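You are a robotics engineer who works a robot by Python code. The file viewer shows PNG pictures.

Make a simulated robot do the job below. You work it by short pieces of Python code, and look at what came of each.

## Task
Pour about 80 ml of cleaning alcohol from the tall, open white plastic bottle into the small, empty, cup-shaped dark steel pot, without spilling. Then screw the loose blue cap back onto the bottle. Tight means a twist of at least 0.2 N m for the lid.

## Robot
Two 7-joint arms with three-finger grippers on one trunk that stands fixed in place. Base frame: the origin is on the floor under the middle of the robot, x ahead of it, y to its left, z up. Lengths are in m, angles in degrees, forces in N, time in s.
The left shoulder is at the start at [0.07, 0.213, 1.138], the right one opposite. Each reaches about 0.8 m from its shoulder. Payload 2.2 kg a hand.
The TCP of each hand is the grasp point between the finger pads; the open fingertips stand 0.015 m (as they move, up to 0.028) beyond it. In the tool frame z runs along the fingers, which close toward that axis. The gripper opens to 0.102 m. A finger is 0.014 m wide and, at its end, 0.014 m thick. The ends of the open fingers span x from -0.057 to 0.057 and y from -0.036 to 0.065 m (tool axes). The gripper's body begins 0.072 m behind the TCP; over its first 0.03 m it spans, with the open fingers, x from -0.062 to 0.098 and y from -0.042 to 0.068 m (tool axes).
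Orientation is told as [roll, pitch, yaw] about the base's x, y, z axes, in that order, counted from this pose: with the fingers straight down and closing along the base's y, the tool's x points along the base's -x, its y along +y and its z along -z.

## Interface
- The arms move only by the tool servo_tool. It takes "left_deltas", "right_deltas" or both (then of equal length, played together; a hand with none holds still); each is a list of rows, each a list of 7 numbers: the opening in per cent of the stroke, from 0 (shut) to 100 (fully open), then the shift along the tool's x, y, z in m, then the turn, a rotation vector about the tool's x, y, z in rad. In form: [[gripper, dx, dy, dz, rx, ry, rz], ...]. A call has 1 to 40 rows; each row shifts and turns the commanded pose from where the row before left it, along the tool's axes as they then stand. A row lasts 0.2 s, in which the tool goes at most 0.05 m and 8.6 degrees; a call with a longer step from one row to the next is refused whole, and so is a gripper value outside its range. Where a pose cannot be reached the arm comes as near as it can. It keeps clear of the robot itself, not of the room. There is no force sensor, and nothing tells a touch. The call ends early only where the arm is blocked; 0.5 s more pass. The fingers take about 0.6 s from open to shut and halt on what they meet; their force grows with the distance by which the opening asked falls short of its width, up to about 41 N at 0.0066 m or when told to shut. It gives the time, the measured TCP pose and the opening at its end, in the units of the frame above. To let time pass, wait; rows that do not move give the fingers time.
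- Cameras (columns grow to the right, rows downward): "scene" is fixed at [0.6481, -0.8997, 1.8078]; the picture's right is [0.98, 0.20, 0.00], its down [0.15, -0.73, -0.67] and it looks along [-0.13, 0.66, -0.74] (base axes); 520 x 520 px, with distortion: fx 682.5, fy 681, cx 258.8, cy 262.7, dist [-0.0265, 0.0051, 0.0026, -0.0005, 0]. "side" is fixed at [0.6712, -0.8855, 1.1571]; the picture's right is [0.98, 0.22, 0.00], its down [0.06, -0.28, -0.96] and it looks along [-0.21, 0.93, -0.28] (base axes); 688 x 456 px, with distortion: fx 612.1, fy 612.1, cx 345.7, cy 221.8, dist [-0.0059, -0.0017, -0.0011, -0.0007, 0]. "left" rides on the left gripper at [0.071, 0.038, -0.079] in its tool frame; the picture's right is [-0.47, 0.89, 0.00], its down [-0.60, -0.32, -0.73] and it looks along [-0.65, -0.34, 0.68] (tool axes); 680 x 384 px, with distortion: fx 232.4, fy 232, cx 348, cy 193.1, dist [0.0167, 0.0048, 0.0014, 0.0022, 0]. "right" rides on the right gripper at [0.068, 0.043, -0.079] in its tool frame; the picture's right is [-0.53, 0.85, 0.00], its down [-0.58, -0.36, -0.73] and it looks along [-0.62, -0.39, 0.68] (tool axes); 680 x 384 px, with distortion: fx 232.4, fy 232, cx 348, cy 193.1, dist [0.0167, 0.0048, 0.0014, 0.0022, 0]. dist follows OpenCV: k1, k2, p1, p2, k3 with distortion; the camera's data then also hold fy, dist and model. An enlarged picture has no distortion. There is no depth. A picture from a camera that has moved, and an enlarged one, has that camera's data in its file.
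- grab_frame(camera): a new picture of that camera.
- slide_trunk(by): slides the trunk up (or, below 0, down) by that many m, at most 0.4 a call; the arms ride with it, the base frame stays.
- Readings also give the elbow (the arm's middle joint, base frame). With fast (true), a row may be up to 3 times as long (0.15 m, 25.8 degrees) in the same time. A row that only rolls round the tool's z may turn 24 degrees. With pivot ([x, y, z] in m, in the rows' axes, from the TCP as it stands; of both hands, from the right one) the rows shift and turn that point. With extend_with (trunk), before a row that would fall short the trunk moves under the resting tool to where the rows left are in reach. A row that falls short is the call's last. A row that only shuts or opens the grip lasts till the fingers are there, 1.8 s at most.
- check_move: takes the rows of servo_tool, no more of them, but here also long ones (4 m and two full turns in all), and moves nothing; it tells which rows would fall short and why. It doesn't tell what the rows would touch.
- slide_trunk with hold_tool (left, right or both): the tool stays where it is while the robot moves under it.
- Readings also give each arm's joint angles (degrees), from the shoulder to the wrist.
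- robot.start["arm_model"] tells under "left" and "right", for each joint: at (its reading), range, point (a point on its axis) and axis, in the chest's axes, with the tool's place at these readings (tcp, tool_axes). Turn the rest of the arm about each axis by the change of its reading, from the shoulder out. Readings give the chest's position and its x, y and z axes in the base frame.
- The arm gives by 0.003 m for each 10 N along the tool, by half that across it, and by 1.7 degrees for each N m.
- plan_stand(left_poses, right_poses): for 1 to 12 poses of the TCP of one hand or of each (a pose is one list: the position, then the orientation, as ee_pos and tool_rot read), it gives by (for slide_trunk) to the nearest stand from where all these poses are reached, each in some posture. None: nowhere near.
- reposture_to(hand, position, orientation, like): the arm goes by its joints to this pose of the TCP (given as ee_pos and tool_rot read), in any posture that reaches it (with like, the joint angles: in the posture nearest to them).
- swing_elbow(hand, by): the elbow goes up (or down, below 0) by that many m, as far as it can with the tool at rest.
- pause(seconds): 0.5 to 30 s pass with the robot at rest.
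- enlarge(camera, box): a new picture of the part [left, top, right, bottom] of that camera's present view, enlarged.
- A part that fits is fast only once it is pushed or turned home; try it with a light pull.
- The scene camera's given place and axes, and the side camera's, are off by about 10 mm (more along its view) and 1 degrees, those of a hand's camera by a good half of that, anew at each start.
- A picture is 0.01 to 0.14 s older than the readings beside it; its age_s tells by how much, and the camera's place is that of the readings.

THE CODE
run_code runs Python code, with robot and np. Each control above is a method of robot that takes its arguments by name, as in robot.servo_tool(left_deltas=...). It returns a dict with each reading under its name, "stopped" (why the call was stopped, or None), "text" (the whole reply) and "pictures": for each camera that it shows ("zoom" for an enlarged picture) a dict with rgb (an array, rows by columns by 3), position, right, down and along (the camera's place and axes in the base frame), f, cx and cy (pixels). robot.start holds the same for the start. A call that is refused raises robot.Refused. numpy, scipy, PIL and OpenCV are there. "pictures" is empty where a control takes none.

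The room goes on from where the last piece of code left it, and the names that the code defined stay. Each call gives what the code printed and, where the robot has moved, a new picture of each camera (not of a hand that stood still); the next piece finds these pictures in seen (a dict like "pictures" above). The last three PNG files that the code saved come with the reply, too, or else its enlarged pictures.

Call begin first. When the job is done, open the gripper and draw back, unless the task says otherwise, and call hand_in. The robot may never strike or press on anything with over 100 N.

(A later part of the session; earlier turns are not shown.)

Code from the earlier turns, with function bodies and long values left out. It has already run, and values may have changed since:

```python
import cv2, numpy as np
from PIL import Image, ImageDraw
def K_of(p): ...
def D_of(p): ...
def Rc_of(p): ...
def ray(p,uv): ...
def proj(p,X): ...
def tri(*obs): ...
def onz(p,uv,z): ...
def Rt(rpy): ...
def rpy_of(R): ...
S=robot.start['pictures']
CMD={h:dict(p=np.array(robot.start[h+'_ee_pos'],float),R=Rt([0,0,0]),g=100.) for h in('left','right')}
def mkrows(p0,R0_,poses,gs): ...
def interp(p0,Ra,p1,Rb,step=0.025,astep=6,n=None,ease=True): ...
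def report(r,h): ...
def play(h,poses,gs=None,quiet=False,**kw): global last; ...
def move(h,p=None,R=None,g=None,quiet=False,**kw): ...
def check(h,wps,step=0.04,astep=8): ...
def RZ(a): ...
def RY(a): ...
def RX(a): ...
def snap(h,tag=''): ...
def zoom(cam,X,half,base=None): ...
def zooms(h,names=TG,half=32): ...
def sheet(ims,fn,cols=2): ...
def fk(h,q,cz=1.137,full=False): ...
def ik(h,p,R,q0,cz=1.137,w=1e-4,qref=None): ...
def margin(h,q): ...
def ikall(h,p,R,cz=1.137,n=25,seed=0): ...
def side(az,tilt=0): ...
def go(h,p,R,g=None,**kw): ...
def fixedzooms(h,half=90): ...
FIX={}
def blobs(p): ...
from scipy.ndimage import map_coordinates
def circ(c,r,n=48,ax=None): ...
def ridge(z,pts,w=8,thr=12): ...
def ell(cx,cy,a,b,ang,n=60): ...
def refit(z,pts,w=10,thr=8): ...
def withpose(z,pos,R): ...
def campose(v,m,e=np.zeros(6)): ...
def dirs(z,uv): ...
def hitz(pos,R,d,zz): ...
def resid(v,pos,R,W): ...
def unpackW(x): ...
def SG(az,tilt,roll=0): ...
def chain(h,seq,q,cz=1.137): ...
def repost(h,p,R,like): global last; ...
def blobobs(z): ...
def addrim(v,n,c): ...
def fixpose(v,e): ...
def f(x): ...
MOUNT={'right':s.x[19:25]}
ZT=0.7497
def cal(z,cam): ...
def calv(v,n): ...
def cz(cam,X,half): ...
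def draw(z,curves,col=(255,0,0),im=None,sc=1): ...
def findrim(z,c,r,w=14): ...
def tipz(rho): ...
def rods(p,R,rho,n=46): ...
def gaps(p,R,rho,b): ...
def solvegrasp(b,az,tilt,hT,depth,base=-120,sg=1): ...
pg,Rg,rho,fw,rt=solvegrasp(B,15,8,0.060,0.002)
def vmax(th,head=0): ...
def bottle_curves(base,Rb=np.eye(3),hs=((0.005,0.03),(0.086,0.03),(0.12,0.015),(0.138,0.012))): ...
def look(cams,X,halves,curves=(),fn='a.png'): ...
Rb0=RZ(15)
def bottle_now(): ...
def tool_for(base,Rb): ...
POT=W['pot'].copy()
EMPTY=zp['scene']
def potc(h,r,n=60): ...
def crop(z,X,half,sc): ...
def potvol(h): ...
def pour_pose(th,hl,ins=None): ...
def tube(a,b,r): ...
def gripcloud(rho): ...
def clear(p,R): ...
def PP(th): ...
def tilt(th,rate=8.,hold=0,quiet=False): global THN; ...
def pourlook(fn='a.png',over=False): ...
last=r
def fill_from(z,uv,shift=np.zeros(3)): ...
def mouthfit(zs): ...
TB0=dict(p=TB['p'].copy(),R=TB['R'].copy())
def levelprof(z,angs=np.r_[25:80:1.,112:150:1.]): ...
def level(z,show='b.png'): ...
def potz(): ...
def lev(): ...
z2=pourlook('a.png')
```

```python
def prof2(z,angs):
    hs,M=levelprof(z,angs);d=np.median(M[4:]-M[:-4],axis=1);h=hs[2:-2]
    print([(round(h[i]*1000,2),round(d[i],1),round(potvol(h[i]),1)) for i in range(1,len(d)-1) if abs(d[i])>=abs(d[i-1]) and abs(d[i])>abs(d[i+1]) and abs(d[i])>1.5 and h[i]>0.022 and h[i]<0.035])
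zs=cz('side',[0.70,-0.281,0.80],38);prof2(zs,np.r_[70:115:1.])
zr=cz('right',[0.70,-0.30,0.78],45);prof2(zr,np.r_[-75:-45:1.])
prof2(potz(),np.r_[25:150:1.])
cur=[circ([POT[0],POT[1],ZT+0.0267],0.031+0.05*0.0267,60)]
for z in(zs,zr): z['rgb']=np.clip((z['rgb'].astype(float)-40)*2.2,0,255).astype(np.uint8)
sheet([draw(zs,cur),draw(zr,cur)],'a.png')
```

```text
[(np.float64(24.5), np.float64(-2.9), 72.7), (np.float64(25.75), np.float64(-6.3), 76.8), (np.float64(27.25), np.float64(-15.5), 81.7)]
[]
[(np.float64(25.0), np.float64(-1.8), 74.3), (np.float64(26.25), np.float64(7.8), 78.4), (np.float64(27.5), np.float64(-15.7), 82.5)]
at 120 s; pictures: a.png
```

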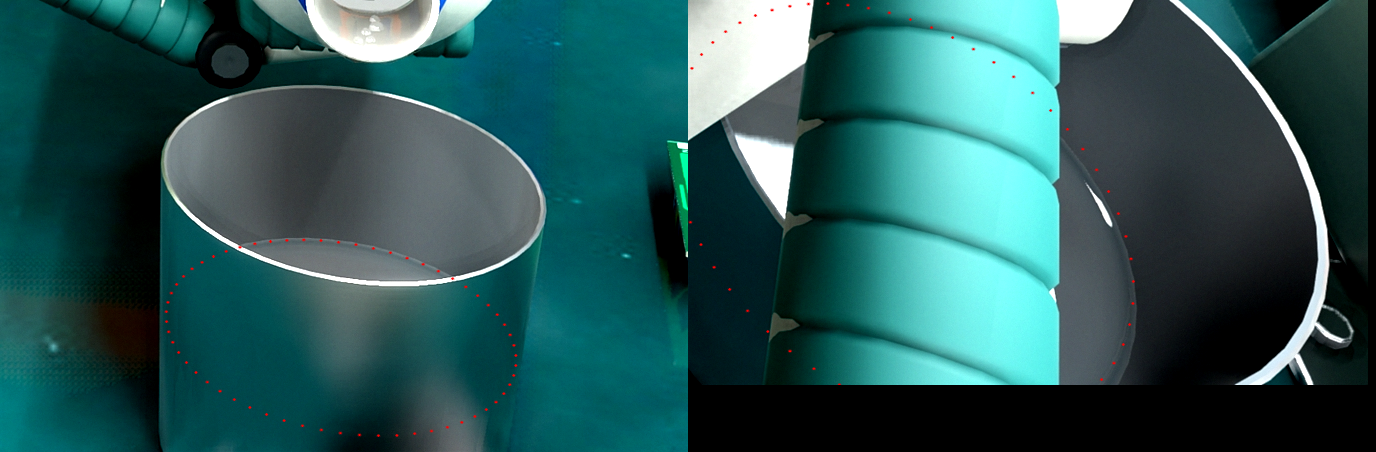

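```python
tilt(65,8,hold=8);tilt(0,14)
TB=dict(p=TB0['p'].copy(),R=TB0['R'].copy())
BP=np.array([0.480,-0.111,ZT])
pp,Rp=tool_for(BP,Rb0)
go('right',pp+[0,0,0.04],Rp,n=22)
move('right',pp+[0,0,0.008],n=6)
b,Rb=bottle_now()
zs=look(['side','scene','right'],b+[0,0,0.065],[55,50,0],bottle_curves(b,Rb))
print(mouthfit([cz('side',b+[0,0,.138],38),cz('scene',b+[0,0,.138],44)]))
sheet([draw(z,bottle_curves(b,Rb)) for z in zs],'a.png')
```

```text
right t 123.6 pos [ 0.7021 -0.1956  0.835 ] rpy [85.7, 39.4, -85.5] err mm [ 1.5 -0.1 -0.7] deg [-0.21 -0.08 -0.01] open 0.0733 q [34.6, 27.4, -49.4, 69.2, 116.1, 22.2, 59.6] elb [0.2435, -0.3316, 0.9203] chest z 1.1373  
right t 128.7 pos [ 0.7011 -0.1709  0.8588] rpy [81.3, -25.0, -86.3] err mm [0.5 0.6 1.1] deg [ 0.26 -0.12 -0.04] open 0.0733 q [52.6, 31.3, -78.8, 76.9, 146.6, 46.1, -11.1] elb [0.2912, -0.3447, 0.9763] chest z 1.1366  
6 every row is in reach
right t 133.6 pos [ 0.4789 -0.1008  0.8502] rpy [81.0, -25.2, -71.5] err mm [-0.4 -0.2  0.5] deg [ 0.01  0.14 -0.36] open 0.0733 q [37.1, 47.1, -88.0, 121.7, 133.0, 63.6, -17.1] elb [0.2072, -0.4159, 0.958] chest z 1.1366  
right t 135.2 pos [ 0.4804 -0.1007  0.8175] rpy [81.0, -25.2, -71.6] err mm [ 1.1 -0.1 -0.2] deg [ 0.01  0.14 -0.46] open 0.0733 q [34.3, 45.2, -88.6, 115.6, 127.9, 61.8, -12.4] elb [0.2035, -0.4075, 0.9455] chest z 1.1366  
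(array([0.001 , 0.0023, 0.0001]), np.float64(0.175344945483226))
at 135 s; pictures: scene, right, side, a.png
```

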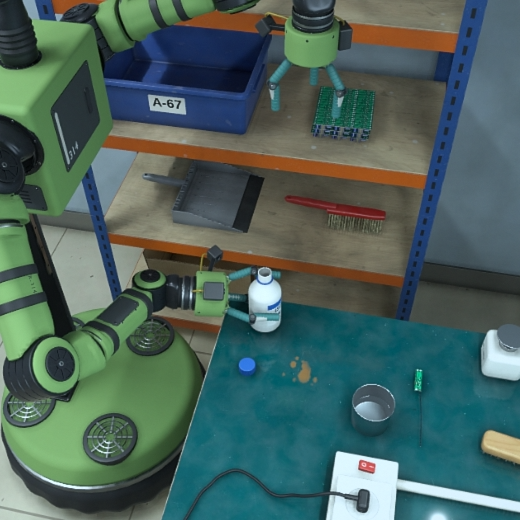

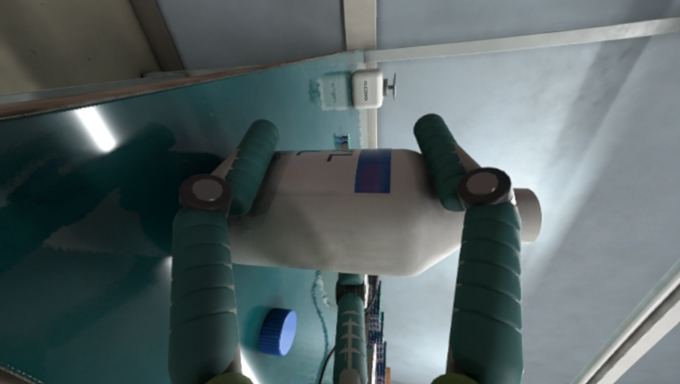

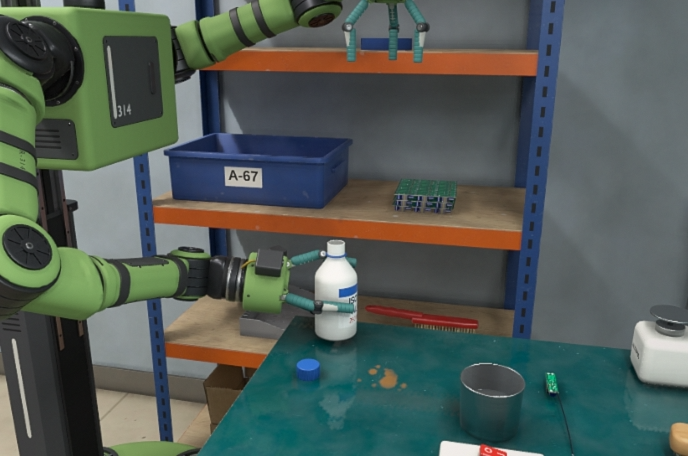

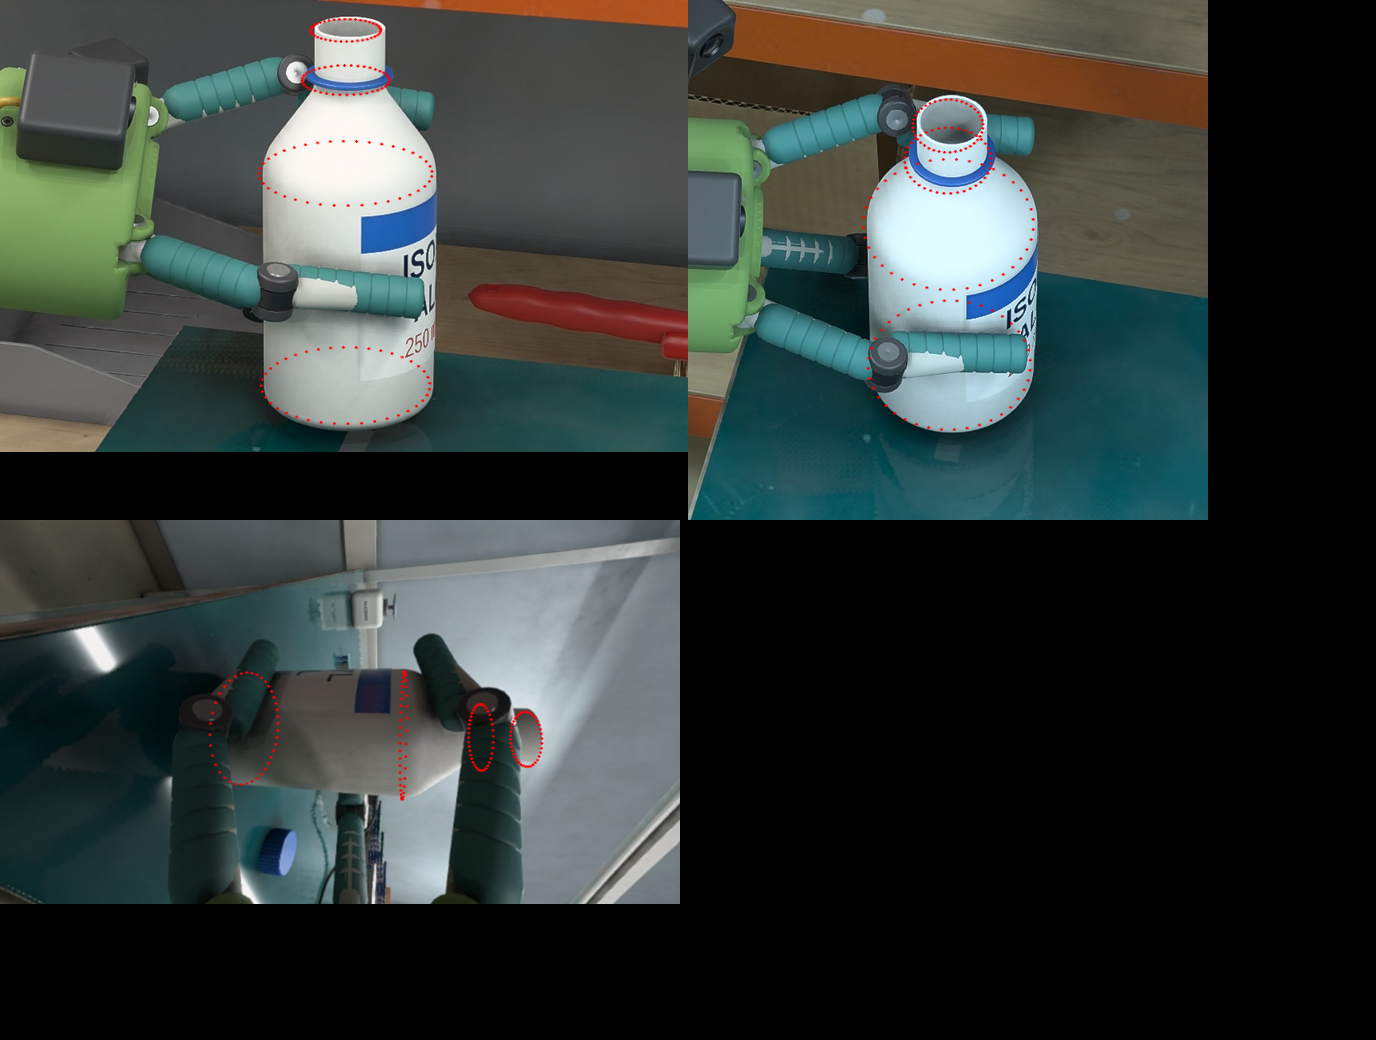

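```python
move('right',pp,n=5)
for g in(71,75,79,84): play('right',[(pp,Rp)]*2,g,quiet=True)
po2=pp+[0,0,0.009]-0.002*rt
play('right',interp(pp,Rp,po2,Rp,n=4,ease=False)+[(po2,Rp)]*2,[87.5,91,95,100,100,100])
go('right',po2-0.085*fw+[0,0,0.01],Rp,step=0.015)
B=np.array([0.481,-0.110,0.8875])
zz={c:cz(c,B,40) for c in FIX}
for c in FIX: print(c,findrim(zz[c],B,0.0114,10)[0])
sheet(zz.values(),'a.png')
```

```text
right t 136.4 pos [ 0.4795 -0.1015  0.8106] rpy [81.1, -25.2, -71.6] err mm [ 0.2 -0.9  0.9] deg [ 0.04  0.06 -0.42] open 0.0733 q [34.8, 44.6, -90.2, 113.8, 126.8, 62.1, -10.5] elb [0.2061, -0.4017, 0.9455] chest z 1.1371  
right t 140.6 pos [ 0.4799 -0.0988  0.8194] rpy [81.0, -25.3, -71.4] err mm [ 1.1 -0.1  0.7] deg [-0.09  0.11 -0.26] open 0.0998 q [35.2, 44.8, -89.7, 115.4, 128.1, 62.4, -12.1] elb [0.2035, -0.4086, 0.9454] chest z 1.1371  
3 every row is in reach
right t 142.8 pos [ 0.3973 -0.1199  0.8292] rpy [81.1, -25.2, -71.4] err mm [0.6 0.8 0.5] deg [ 0.04  0.06 -0.22] open 0.0998 q [27.7, 52.8, -94.5, 128.0, 118.4, 70.1, -12.8] elb [0.1637, -0.4353, 0.9561] chest z 1.137  
side [ 0.4819 -0.1108  0.0115]
scene [ 0.4819 -0.1108  0.0114]
at 143 s; pictures: scene, right, side, a.png
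```

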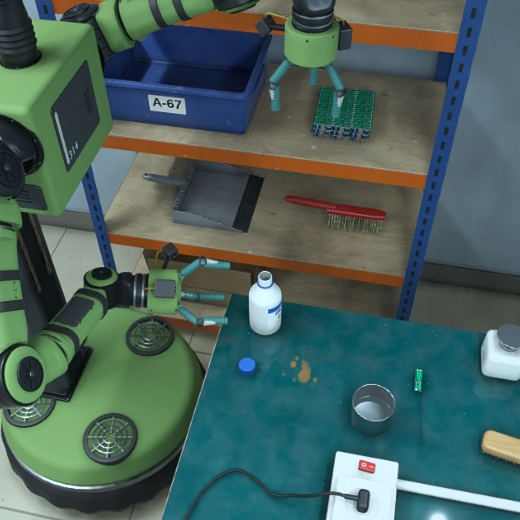

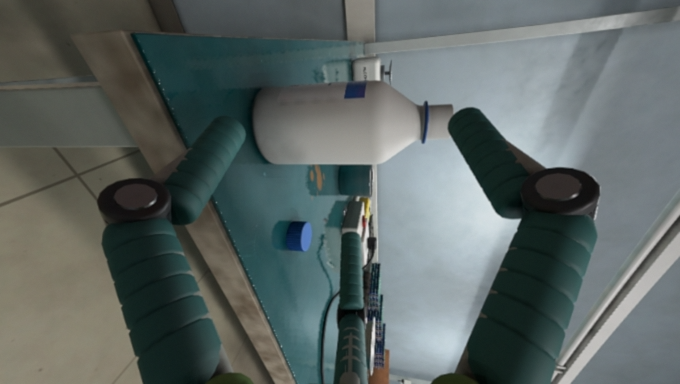

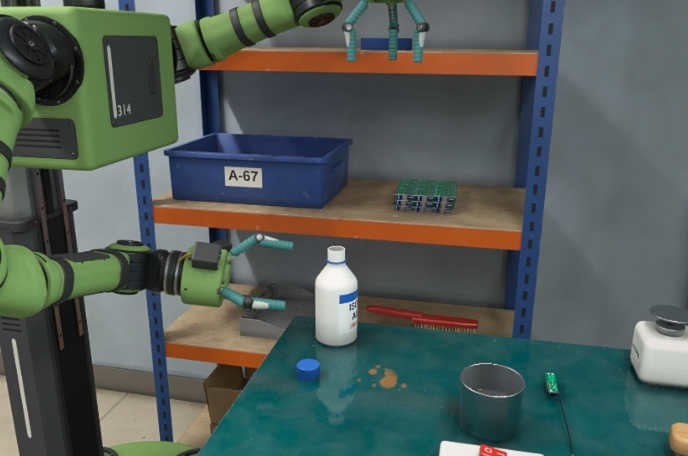

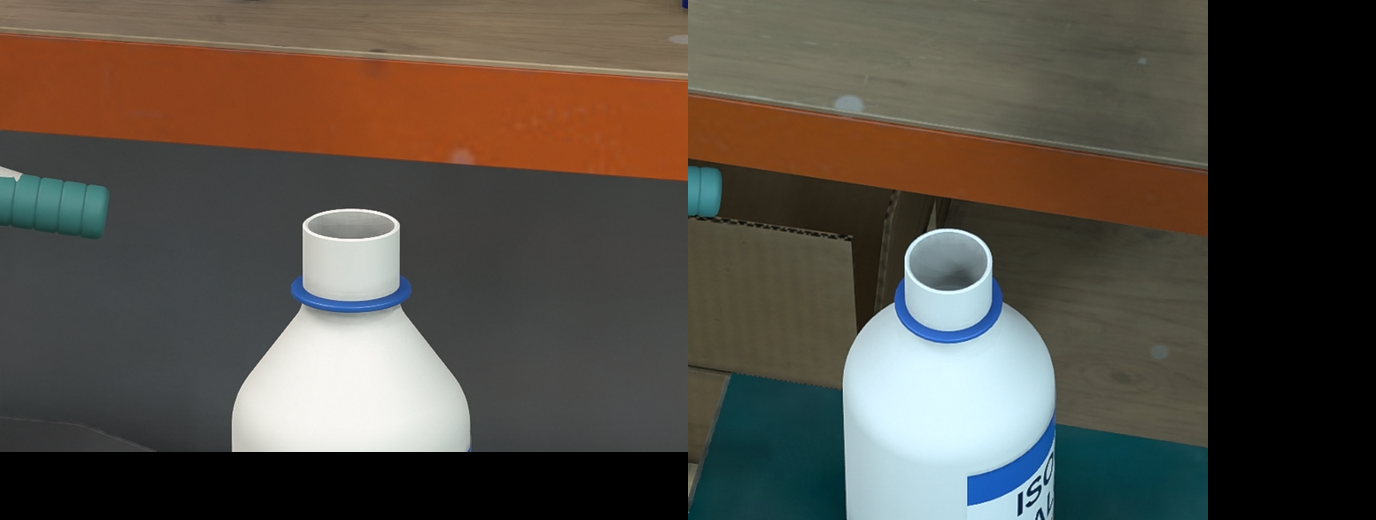

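```python
B=np.array([0.4819,-0.1108,0.8875])
pgl,Rgl,rhol,fwl,rtl=solvegrasp(B,-70,8,0.059,0.002)
print('left')
for q in ikall('left',pgl,Rgl,n=14)[:8]: print(np.round(q),round(margin('left',q).min()),fk('left',q,1.137,True)[2][3])
print('right top')
for q in ikall('right',[0.482,-0.111,0.905],Rt([0,0,0]),n=20)[:8]: print(np.round(q),round(margin('right',q).min()),fk('right',q,1.137,True)[2][3])
```

```text
lat -0.010432911751406943 roll 3.9691038533793064 rho 0.04754622237476503 open 0.08109244474953006 (array([-0., -0., -0.]), [(np.int64(27), np.float64(0.098)), (np.int64(24), np.float64(0.0561)), (np.int64(19), np.float64(0.0195))])
left
[ 47.  24. -87.  82.  19.  13. -32.] 47 [0.2829 0.3094 0.944 ]
[ 35.  21. -67.  82. -47.  16.  21.] 44 [0.2444 0.2973 0.9039]
[ 34.  21. -66.  82. -48.  16.  22.] 44 [0.2433 0.2967 0.9029]
[ 26.  17. -53.  82. -71.  24.  35.] 40 [0.2171 0.2776 0.88  ]
[  56.   24. -100.   82. -127.  -18.  122.] 37 [0.3055 0.3076 0.9713]
[  68.   19. -119.   82. -100.  -30.  109.] 28 [0.3366 0.2899 1.0151]
[   9.  -15.   -6.   82. -114.   63.   33.] 8 [0.1442 0.134  0.8542]
[   9.  -23.    4.   82.   58.  -71. -152.] 0 [0.1418 0.0974 0.8664]
right top
[  92.   32.  -96.   98.  -89.   85. -115.] 30 [ 0.3399 -0.3507  1.1445]
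[  78.   32.  -77.   98. -100.   98. -116.] 17 [ 0.3365 -0.3477  1.085 ]
[  76.   31.  -75.   98. -101.   99. -116.] 16 [ 0.3359 -0.3464  1.0792]
[  60.   24.  -53.   98. -116.  115. -121.] 0 [ 0.3257 -0.3174  1.0123]
[  60.   24.  -53.   98.   64. -115.   59.] 0 [ 0.3257 -0.3174  1.0122]
[  60.   24.  -53.   98.   64. -115.   59.] 0 [ 0.3257 -0.3174  1.0122]
[  60.   24.  -53.   98. -116.  115. -121.] 0 [ 0.3257 -0.3174  1.0123]
at 143 s; pictures: none, as the robot has not moved
```

```python
go('right',[0.39,-0.22,0.87],CMD['right']['R'])
go('right',[0.50,-0.36,0.98],SG(5,5))
pt=np.array([0.47,-0.34,0.98]);Rtop=Rt([0,0,90])
q=chain('right',[('top',pt,Rtop)],np.array([95,50,-100,98,91,-85,-25.]))
repost('right',pt,Rtop,q)
```

```text
3 every row is in reach
right t 144.6 pos [ 0.3904 -0.2207  0.8704] rpy [81.1, -25.1, -71.4] err mm [ 0.4 -0.7  0.4] deg [ 0.13  0.09 -0.22] open 0.0998 q [28.3, 76.7, -92.4, 136.2, 113.3, 60.8, 1.5] elb [0.1132, -0.4998, 1.0503] chest z 1.137  
6 every row is in reach
right t 147.5 pos [ 0.5004 -0.3589  0.98  ] rpy [84.0, -29.9, -81.8] err mm [0.4 1.1 0. ] deg [-0.05  0.2   0.2 ] open 0.0998 q [42.8, 92.9, -75.4, 127.9, 133.7, 39.5, 6.5] elb [0.0873, -0.5159, 1.1318] chest z 1.137  
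top [102.  64. -96.  98.  96. -95. -56.] 0.0 elb [ 0.2245 -0.472   1.168 ] wr [ 0.47   -0.34    1.1935]
right t 151.1 pos [ 0.4697 -0.34    0.9809] rpy [0.0, 0.2, 90.1] err mm [-0.3  0.   0.9] deg [-0.2 -0.   0.1] open 0.0998 q [94.3, 64.3, -86.5, 98.6, 92.9, -97.0, -55.5] elb [0.2272, -0.4731, 1.1558] chest z 1.1459
at 151 s; pictures: scene, right, side
```

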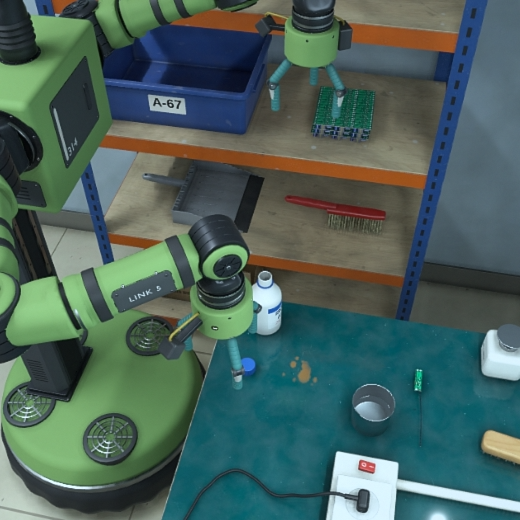

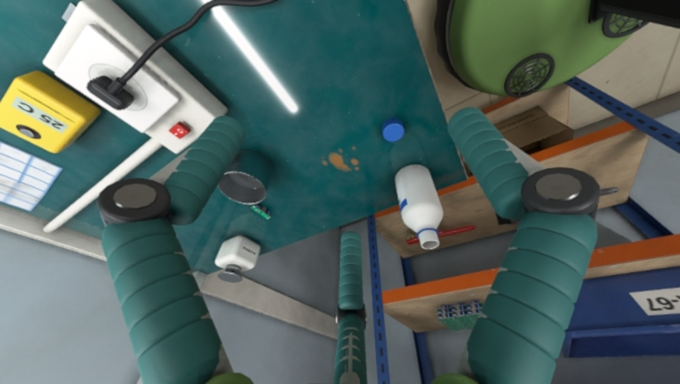

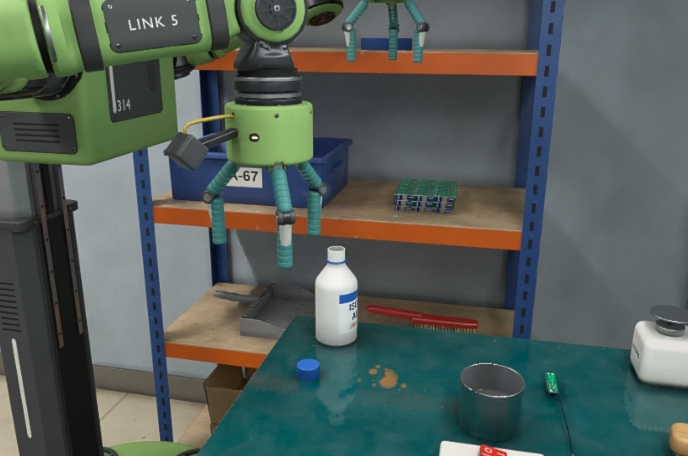

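```python
sc,sd_=cal(seen['scene'],'scene'),cal(seen['side'],'side')
print('mid shelf right',tri((sc,(423,186)),(sd_,(521,249))))
print('top shelf right',tri((sc,(456,51)),(sd_,(537,75))))
sc0,sd0=cal(S['scene'],'scene'),cal(S['side'],'side')
print('label',tri((sc0,(166.5,104)),(sd0,(243.5,177))))
print('bin corner',tri((sc0,(250,96)),(sd0,(327,161))))
for uv in[(155,222),(300,233),(520,249)]:
    o,d=ray(sd0,uv);print(o+d*(0.36-o[1])/d[1])
print(last['left_ee_pos'],last['left_joint angles'])
for az in(-55,-40,-30):
    p_,R_,_,f_,_=solvegrasp(B,az,8,0.059,0.002)
    for q0 in([15,10,-45,95,-70,35,35],[25,20,-60,95,-50,30,20],[80,20,-120,95,30,40,-20]):
        chain('left',[('g',p_,R_),('pre',p_-0.085*f_+[0,0,0.02],R_),('hi',p_-0.085*f_+[0,0,0.16],R_)],np.array(q0,float),1.146)
```

```text
mid shelf right (array([0.7647, 0.3476, 0.755 ]), [0.0024, 0.0024])
top shelf right (array([0.7676, 0.3443, 1.1064]), [0.0007, 0.0007])
label (array([0.1401, 0.4002, 0.8633]), [0.0007, 0.0007])
bin corner (array([0.3416, 0.4014, 0.9101]), [0.002, 0.002])
[-0.0713  0.36    0.7517]
[0.2867 0.36   0.7508]
[0.7661 0.36   0.7508]
[0.519, 0.07, 1.1519] [108.0, 14.2, -74.9, 65.3, -81.2, 114.6, -124.7]
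lat -0.010432911751406891 roll 3.969103853379343 rho 0.04754622237476506 open 0.08109244474953012 (array([-0., -0., -0.]), [(np.int64(27), np.float64(0.098)), (np.int64(24), np.float64(0.0561)), (np.int64(19), np.float64(0.0195))])
g [  10.    7.  -37.   89. -110.   21.   56.] 0.0 elb [0.1439 0.2305 0.8527] wr [0.3703 0.0667 0.8384]
pre [  -1.   18.  -32.  107. -112.   25.   62.] 0.0 elb [0.0888 0.2916 0.8539] wr [0.3216 0.1364 0.8584]
hi [   4.   11.  -24.  129. -136.   50.   94.] 0.0 elb [0.119  0.2608 0.8508] wr [0.3216 0.1364 0.9984]
g [ 29.  21. -68.  89. -46.  -5.  18.] 0.0 elb [0.2209 0.296  0.8966] wr [0.3703 0.0667 0.8384]
pre [ 24.  37. -68. 107. -45.  -8.  18.] 0.0 elb [0.183  0.3729 0.9146] wr [0.3216 0.1364 0.8584]
hi [ 53.  46. -83. 129. -13. -28.   9.] 0.0 elb [0.2571 0.4085 1.0092] wr [0.3216 0.1364 0.9984]
g [  57.   22. -108.   89.  112.   31. -112.] 0.0 elb [0.3088 0.2997 0.9807] wr [0.3703 0.0667 0.8384]
pre [  58.   37. -111.  108.  112.   35. -117.] 0.0 elb [0.2816 0.3741 1.0005] wr [0.3216 0.1364 0.8584]
hi [  83.   42. -117.  129.  143.   39. -132.] 0.0 elb [0.3094 0.3945 1.1057] wr [0.3216 0.1364 0.9984]
lat -0.010432911751406966 roll 3.9691038533792753 rho 0.04754622237476505 open 0.0810924447495301 (array([-0., -0., -0.]), [(np.int64(27), np.float64(0.098)), (np.int64(24), np.float64(0.0561)), (np.int64(19), np.float64(0.0195))])
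g [  -6.  -15.  -20.   93. -131.   24.   50.] 0.0 elb [0.0654 0.1265 0.8557] wr [0.3282 0.0318 0.8384]
pre [ -20.   -9.  -19.  113. -131.   30.   53.] 0.0 elb [-0.0073  0.1588  0.8581] wr [0.2631 0.0865 0.8584]
hi [ -17.  -21.  -21.  135. -158.   56.   73.] 0.0 elb [0.0129 0.0945 0.8732] wr [0.2631 0.0865 0.9984]
g [ 19.  15. -62.  93. -46. -21.   6.] 0.0 elb [0.1781 0.2661 0.8679] wr [0.3282 0.0318 0.8384]
pre [ 10.  28. -62. 113. -45. -26.   5.] 0.0 elb [0.1333 0.3338 0.8753] wr [0.2631 0.0865 0.8584]
hi [ 26.  30. -64. 135. -16. -51. -14.] 0.0 elb [0.2019 0.3435 0.9063] wr [0.2631 0.0865 0.9984]
g [  50.   19. -103.   93.  130.   46. -134.] 0.0001 elb [0.2905 0.2852 0.951 ] wr [0.3282 0.0318 0.8384]
pre [  47.   32. -105.  113.  127.   53. -140.] 0.0 elb [0.262  0.3491 0.955 ] wr [0.2631 0.0865 0.8584]
hi [  59.   35.  -96.  135.  155.   61. -160.] 0.0 elb [0.2928 0.3646 1.0071] wr [0.2631 0.0865 0.9984]
lat -0.010432911751406948 roll 3.9691038533792855 rho 0.047546222374765044 open 0.08109244474953009 (array([-0., -0., -0.]), [(np.int64(27), np.float64(0.098)), (np.int64(24), np.float64(0.0561)), (np.int64(19), np.float64(0.0195))])
g [  9.   6. -53.  93. -53. -26.   0.] 0.0 elb [0.1333 0.223  0.8499] wr [0.3058 0.003  0.8384]
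pre [ -2.  17. -55. 113. -53. -31.  -3.] 0.0 elb [0.0778 0.2787 0.8503] wr [0.2321 0.0455 0.8584]
hi [ 11.  15. -58. 135. -28. -58. -25.] 0.0 elb [0.1422 0.2697 0.8572] wr [0.2321 0.0455 0.9984]
g [ 14.  10. -60.  93. -54. -31.   9.] 0.0 elb [0.1587 0.2402 0.8575] wr [0.3058 0.003  0.8384]
pre [  5.  21. -63. 113. -55. -38.   5.] 0.0 elb [0.1084 0.2964 0.8572] wr [0.2321 0.0455 0.8584]
hi [ 15.  18. -62. 135. -29. -61. -20.] 0.0 elb [0.1614 0.2811 0.8652] wr [0.2321 0.0455 0.9984]
g [  47.   15. -102.   93.  135.   59. -139.] 0.0 elb [0.2855 0.2633 0.939 ] wr [0.3058 0.003  0.8384]
pre [  42.   25. -104.  113.  130.   68. -146.] 0.0 elb [0.2565 0.3149 0.9299] wr [0.2321 0.0455 0.8584]
hi [  52.   25.  -94.  135.  152.   79. -165.] 0.0 elb [0.2943 0.3169 0.9706] wr [0.2321 0.0455 0.9984]
at 151 s; pictures: none, as the robot has not moved
```

```python
pgl,Rgl,rhol,fwl,rtl=solvegrasp(B,-33,8,0.059,0.002)
CZ=1.146
qa=chain('left',[('a',[0.53,-0.02,1.07],Rt([0,0,0]))],np.array(last['left_joint angles']),CZ)
P1=np.array([0.47,0.0,1.07])+0.2135*Rgl[:,2];print(P1)
qb=chain('left',[('P1',P1,Rgl)],np.array([45,-5,-50,70,-30,-50,-10.]),CZ)
for s_ in np.linspace(0,1,11):
    P,RR,pts=fk('left',qa+(qb-qa)*s_,CZ,True);print(round(s_,1),'tcp',P,'elb',pts[3],'wr',pts[5])
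pre=pgl-0.07*fwl+[0,0,0.015]
chain('left',[(k,P1+(pre+[0,0,0.17]-P1)*k,Rgl) for k in(.25,.5,.75,1)]+[('mid',pre+[0,0,0.08],Rgl),('pre',pre,Rgl),('g',pgl,Rgl)],qb,CZ)
```

```text
lat -0.010432911751406933 roll 3.96910385337928 rho 0.04754622237476504 open 0.08109244474953008 (array([-0., -0., -0.]), [(np.int64(27), np.float64(0.098)), (np.int64(24), np.float64(0.0561)), (np.int64(19), np.float64(0.0195))])
a [ 101.    2.  -79.   59.  -86.  105. -121.] 0.0 elb [0.3656 0.1941 1.2095] wr [ 0.53   -0.02    1.2835]
[ 0.6473 -0.1151  1.0403]
P1 [ 50.   3. -49.  87.   4. -42. -31.] 0.0 elb [0.3129 0.2064 0.965 ] wr [0.47 0.   1.07]
0.0 tcp [ 0.53 -0.02  1.07] elb [0.3656 0.1941 1.2095] wr [ 0.53   -0.02    1.2835]
0.1 tcp [ 0.5081 -0.0961  1.0554] elb [0.37   0.195  1.1842] wr [ 0.5282 -0.0246  1.2556]
0.2 tcp [ 0.4842 -0.162   1.0685] elb [0.3722 0.1959 1.1587] wr [ 0.5248 -0.0277  1.2294]
0.3 tcp [ 0.4695 -0.2099  1.1029] elb [0.3723 0.197  1.133 ] wr [ 0.5202 -0.0294  1.205 ]
0.4 tcp [ 0.472  -0.2357  1.1467] elb [0.3701 0.1981 1.1074] wr [ 0.5145 -0.0296  1.1823]
0.5 tcp [ 0.4941 -0.2399  1.1858] elb [0.3658 0.1993 1.082 ] wr [ 0.5082 -0.0283  1.161 ]
0.6 tcp [ 0.532  -0.226   1.2075] elb [0.3594 0.2006 1.0571] wr [ 0.5013 -0.0255  1.141 ]
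0.7 tcp [ 0.5772 -0.2004  1.2031] elb [0.3508 0.202  1.0327] wr [ 0.494  -0.0212  1.1221]
0.8 tcp [ 0.6183 -0.1698  1.1702] elb [0.3401 0.2034 1.0092] wr [ 0.4863 -0.0155  1.1041]
0.9 tcp [ 0.6443 -0.1401  1.1129] elb [0.3275 0.2049 0.9865] wr [ 0.4784 -0.0084  1.0868]
1.0 tcp [ 0.6473 -0.1151  1.0403] elb [0.3129 0.2064 0.965 ] wr [0.47 0.   1.07]
0.25 [ 42.   7. -50. 102.  -0. -48. -29.] 0.0 elb [0.2854 0.2262 0.9333] wr [0.4158 0.0125 1.0584]
0.5 [ 34.  10. -51. 115.  -5. -54. -28.] 0.0 elb [0.2543 0.2427 0.9073] wr [0.3616 0.0251 1.0467]
0.75 [ 27.  13. -53. 126. -11. -58. -27.] 0.0 elb [0.2192 0.2574 0.886 ] wr [0.3074 0.0376 1.0351]
1 [ 18.  16. -56. 135. -18. -61. -27.] 0.0 elb [0.1787 0.2715 0.8692] wr [0.2532 0.0501 1.0234]
mid [ 10.  20. -59. 124. -32. -43. -15.] 0.0 elb [0.1361 0.2939 0.8615] wr [0.2532 0.0501 0.9334]
pre [  6.  20. -60. 110. -51. -32.   3.] 0.0 elb [0.115  0.2934 0.8573] wr [0.2532 0.0501 0.8534]
g [ 14.  10. -58.  93. -51. -27.   6.] 0.0 elb [0.1564 0.2439 0.8572] wr [0.312  0.012  0.8384]
at 151 s; pictures: none, as the robot has not moved
```

```python
go('right',[0.42,-0.50,0.97],Rtop)
go('left',[0.53,-0.02,1.07],Rt([0,0,0]))
repost('left',P1,Rgl,qb)
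```

```text
5 every row is in reach
right t 153.6 pos [ 0.4199 -0.4998  0.9718] rpy [0.0, 0.1, 90.0] err mm [-0.1  0.2  1.8] deg [-0.1  0.   0. ] open 0.0998 q [91.1, 81.5, -83.8, 89.1, 90.0, -97.3, -82.4] elb [0.144, -0.5048, 1.1502] chest z 1.1459  
4 every row is in reach
left t 155.5 pos [ 0.5298 -0.0202  1.0684] rpy [0.1, 0.1, 0.0] err mm [-0.2 -0.2 -1.6] deg [ 0.1  0.1 -0. ] open 0.0997 q [107.0, 1.8, -89.4, 57.7, -76.1, 100.0, -122.8] elb [0.3607, 0.1936, 1.229] chest z 1.1388  
left t 159.2 pos [ 0.647  -0.1151  1.039 ] rpy [81.3, -25.9, -119.4] err mm [-0.3  0.  -1.3] deg [-0.21 -0.08 -0.21] open 0.0997 q [72.4, 13.5, -79.9, 87.7, 0.6, -40.6, 9.2] elb [0.3559, 0.2554, 1.0522] chest z 1.138
at 159 s; pictures: scene, right, left, side
```

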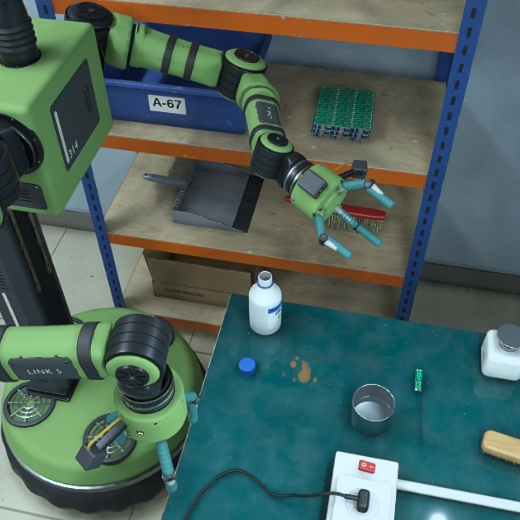

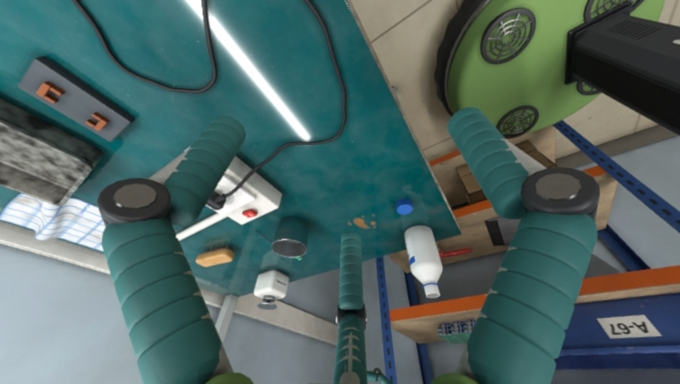

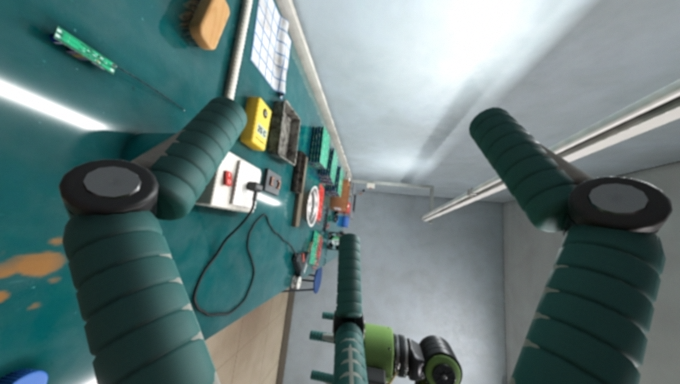

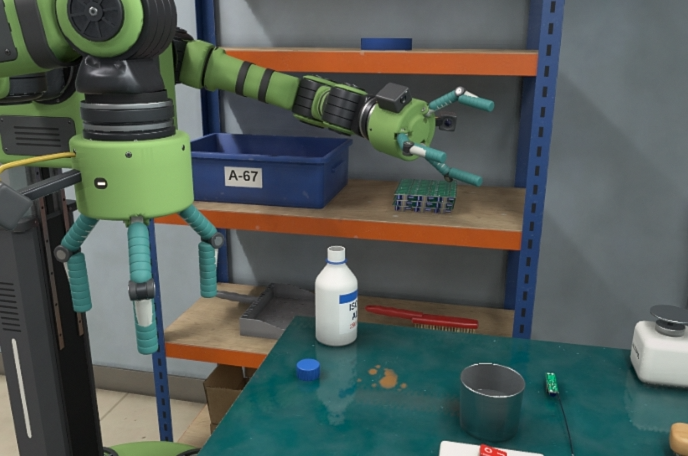

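```python
r=robot.swing_elbow(hand='left',by=-0.10);last=r;report(r,'left')
hi=pre+[0,0,0.17]
for k in(1/3,2/3,1):
    r=go('left',P1+(hi-P1)*k,Rgl)
    if r['left_elbow'][1]>0.275: print('elbow out');break
```

```text
left t 160.6 pos [ 0.6473 -0.1148  1.041 ] rpy [81.1, -25.7, -119.0] err mm [-0.   0.3  0.7] deg [ 0.06 -0.02  0.11] open 0.0997 q [50.1, 2.2, -47.9, 87.5, 5.3, -42.7, -32.2] elb [0.3109, 0.2052, 0.9592] chest z 1.1378  
2 every row is in reach
left t 162.1 pos [ 0.5736 -0.0983  1.0256] rpy [81.3, -25.8, -118.9] err mm [-1.5  0.1  0.8] deg [-0.12 -0.13  0.29] open 0.0997 q [39.2, 6.5, -48.4, 107.5, -1.2, -52.1, -30.7] elb [0.2761, 0.2239, 0.9152] chest z 1.1368  
2 every row is in reach
left t 163.5 pos [ 0.5027 -0.0816  1.0117] rpy [81.3, -25.8, -118.9] err mm [-0.1  0.1  2.5] deg [-0.12 -0.13  0.29] open 0.0997 q [29.2, 10.6, -50.9, 123.2, -7.9, -58.4, -29.5] elb [0.2347, 0.2478, 0.8846] chest z 1.1368  
2 every row is in reach
left t 164.8 pos [ 0.43   -0.0641  0.9946] rpy [81.2, -25.8, -119.1] err mm [-0.6  0.9  0.9] deg [-0.08 -0.05  0.05] open 0.0997 q [18.4, 14.3, -55.4, 136.4, -17.3, -62.4, -29.1] elb [0.1828, 0.2635, 0.8591] chest z 1.1368
at 165 s; pictures: scene, left, side
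```

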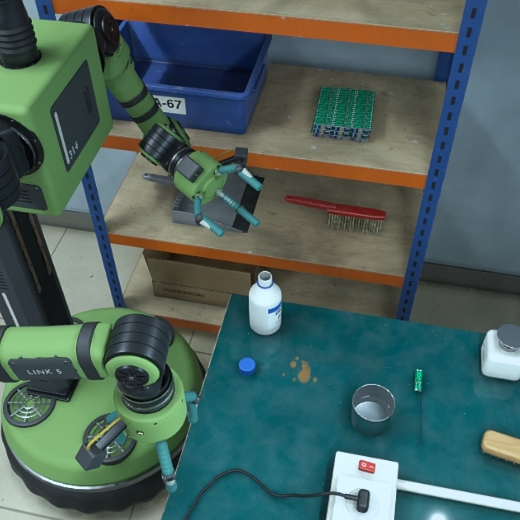

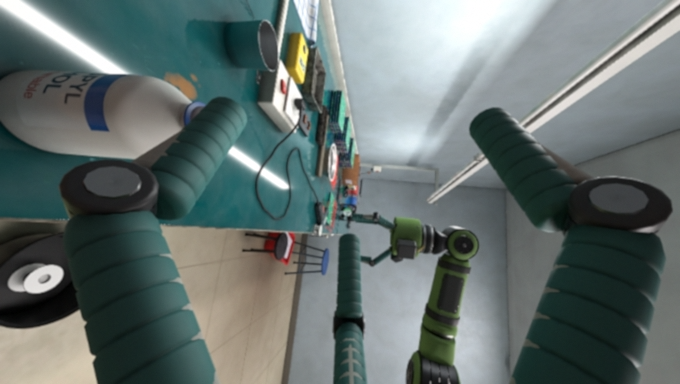

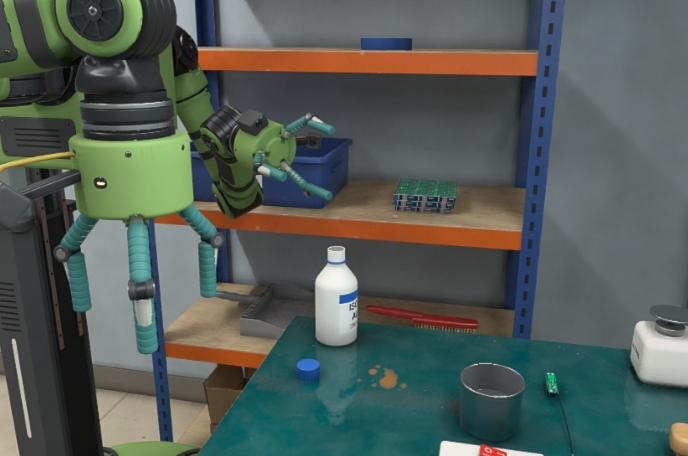

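```python
MOUNT['left']=np.zeros(6)
go('left',pre+[0,0,0.08],Rgl)
go('left',pre,Rgl)
c=CMD['left']
zs=look(['side','scene','left'],[0.465,-0.10,0.82],[65,60,0],bottle_curves(np.r_[B[:2],ZT])+[r[::5] for r in rods(c['p'],c['R'],0.058)])
```

```text
3 every row is in reach
left t 166.5 pos [ 0.4299 -0.0655  0.9024] rpy [81.3, -25.9, -119.0] err mm [-0.7 -0.5 -1.3] deg [-0.21 -0.08  0.19] open 0.0997 q [7.6, 18.0, -55.8, 125.1, -29.5, -43.3, -21.0] elb [0.1241, 0.2837, 0.8477] chest z 1.1368  
2 every row is in reach
left t 167.9 pos [ 0.4301 -0.0647  0.8245] rpy [81.4, -25.9, -119.1] err mm [-0.5  0.3  0.8] deg [-0.25 -0.16  0.14] open 0.0997 q [-1.3, 15.2, -50.8, 111.2, -43.2, -25.9, -12.2] elb [0.0796, 0.2693, 0.8385] chest z 1.1368
at 168 s; pictures: scene, left, side, a.png
```

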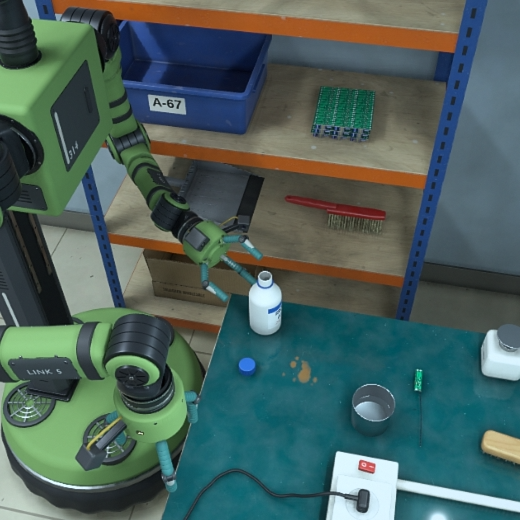

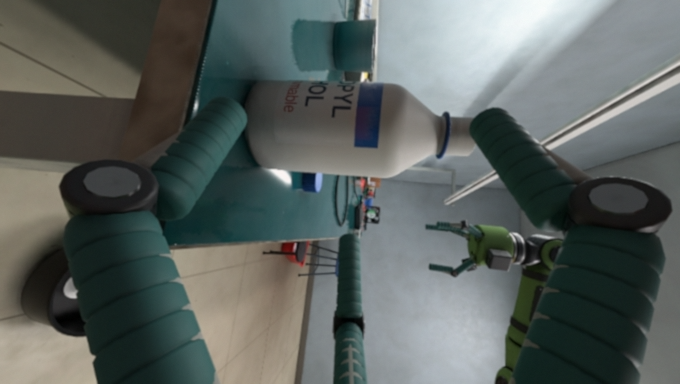

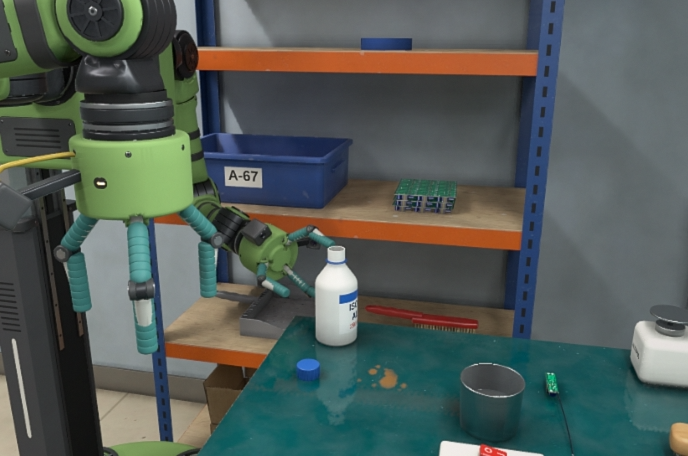

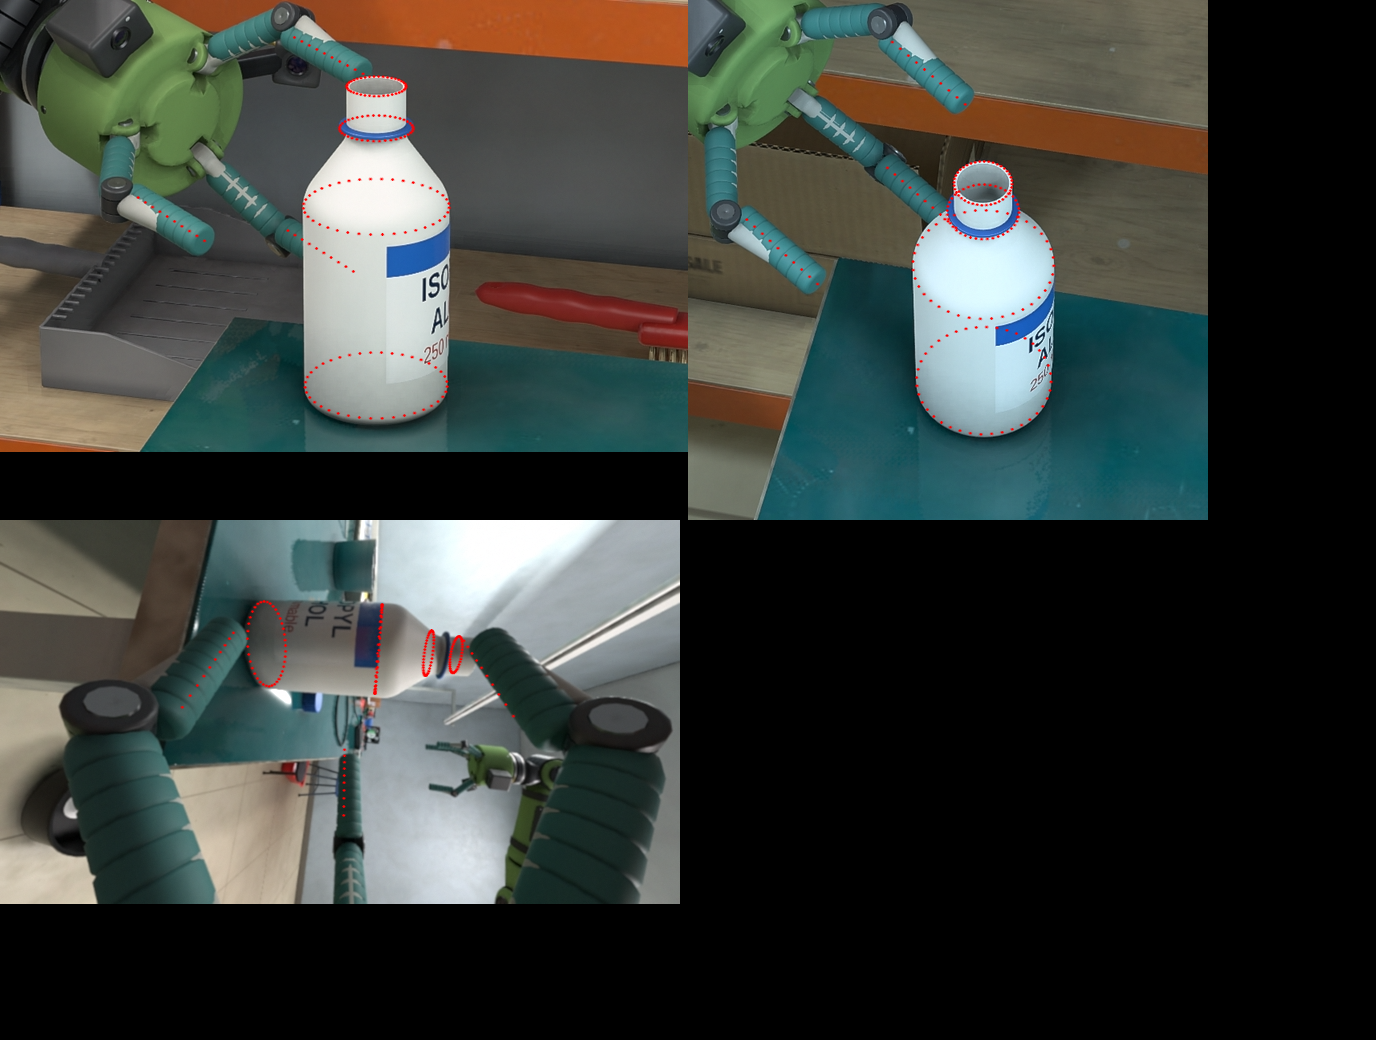

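```python
_gaps=gaps
def gaps(p,R,rho,b):
    o,h=_gaps(p,R,rho,b);return o+0.0017,h
pgl,Rgl,rhol,fwl,rtl=solvegrasp(B,-33,8,0.058,0.002)
gaps=_gaps
pol=pgl+[0,0,0.009]-0.002*rtl
print(gaps(pol,Rgl,0.058,B))
go('left',pol,Rgl,step=0.012)
p1=pgl+[0,0,0.004]-0.001*rtl
play('left',interp(pol,Rgl,p1,Rgl,n=4)+[(p1,Rgl)]*2,[97,94,91,88,88,88])
play('left',interp(p1,Rgl,pgl,Rgl,n=2)+[(pgl,Rgl)]*2,[84.5,84.5,84.5,84.5])
for g in(81,77.5,74,70.5,66): play('left',[(pgl,Rgl)]*2,g)
c=CMD['left']
zs=look(['side','scene','left'],[0.47,-0.105,0.82],[60,55,0],bottle_curves(np.r_[B[:2],ZT]))
zz={c:cz(c,B,40) for c in FIX}
for c in FIX: print(c,findrim(zz[c],B,0.0114,10)[0])
```

```text
lat -0.010374805282823755 roll 3.0196886919083443 rho 0.045738058578626985 open 0.07747611715725397 (array([ 0.,  0., -0.]), [(np.int64(28), np.float64(0.0963)), (np.int64(25), np.float64(0.0559)), (np.int64(20), np.float64(0.0197))])
(array([0.016 , 0.0085, 0.007 ]), [(np.int64(20), np.float64(0.1052)), (np.int64(17), np.float64(0.0643)), (np.int64(10), np.float64(0.0181))])
2 every row is in reach
left t 170.1 pos [ 0.4895 -0.1013  0.8156] rpy [81.1, -26.4, -118.9] err mm [-0.8  0.2 -1.1] deg [ 0.23 -0.19  0.07] open 0.0997 q [8.5, 6.9, -50.4, 96.7, -40.3, -23.3, -11.7] elb [0.1332, 0.225, 0.8414] chest z 1.1368  
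left t 171.8 pos [ 0.4895 -0.1015  0.8101] rpy [81.1, -26.3, -119.0] err mm [-0.3  0.8 -1.6] deg [ 0.32 -0.24 -0.03] open 0.0874 q [8.0, 6.4, -49.8, 95.6, -41.4, -22.1, -11.3] elb [0.1304, 0.2252, 0.844] chest z 1.1368  
left t 172.7 pos [ 0.4903 -0.1026  0.8068] rpy [81.1, -26.3, -119.0] err mm [ 1.1  0.6 -0.9] deg [ 0.32 -0.24 -0.03] open 0.0844 q [7.5, 6.1, -49.4, 95.2, -42.2, -21.5, -11.0] elb [0.1293, 0.224, 0.8419] chest z 1.1368  
left t 173.3 pos [ 0.4902 -0.1027  0.8068] rpy [81.1, -26.4, -119.0] err mm [ 1.   0.5 -0.9] deg [ 0.23 -0.19 -0.03] open 0.0806 q [7.5, 6.1, -49.4, 95.2, -42.2, -21.5, -11.0] elb [0.1293, 0.224, 0.8419] chest z 1.1368  
left t 173.9 pos [ 0.4901 -0.1029  0.8069] rpy [81.1, -26.4, -119.0] err mm [ 0.9  0.3 -0.8] deg [ 0.23 -0.19 -0.03] open 0.0777 q [7.5, 6.1, -49.4, 95.2, -42.2, -21.5, -11.0] elb [0.1293, 0.224, 0.8419] chest z 1.1368  
left t 174.9 pos [ 0.4903 -0.1027  0.8065] rpy [80.8, -26.7, -118.9] err mm [ 1.1  0.5 -1.2] deg [ 0.1   0.19 -0.06] open 0.0762 q [7.7, 6.3, -49.7, 95.3, -41.5, -22.0, -11.1] elb [0.13, 0.2249, 0.8409] chest z 1.1368  
left t 175.4 pos [ 0.4901 -0.1027  0.8065] rpy [80.8, -26.7, -118.9] err mm [ 0.9  0.5 -1.2] deg [ 0.1   0.19 -0.06] open 0.0754 q [7.7, 6.3, -49.7, 95.3, -41.5, -22.0, -11.2] elb [0.13, 0.2249, 0.8409] chest z 1.1368  
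left t 176.0 pos [ 0.4902 -0.1027  0.8066] rpy [80.8, -26.7, -118.9] err mm [ 1.   0.5 -1.1] deg [ 0.1   0.19 -0.06] open 0.0754 q [7.7, 6.3, -49.7, 95.3, -41.5, -22.0, -11.1] elb [0.13, 0.2249, 0.8409] chest z 1.1368  
side [ 0.4854 -0.1064  0.0113]
scene [ 0.4857 -0.1074  0.0115]
at 176 s; pictures: scene, left, side, a.png
```

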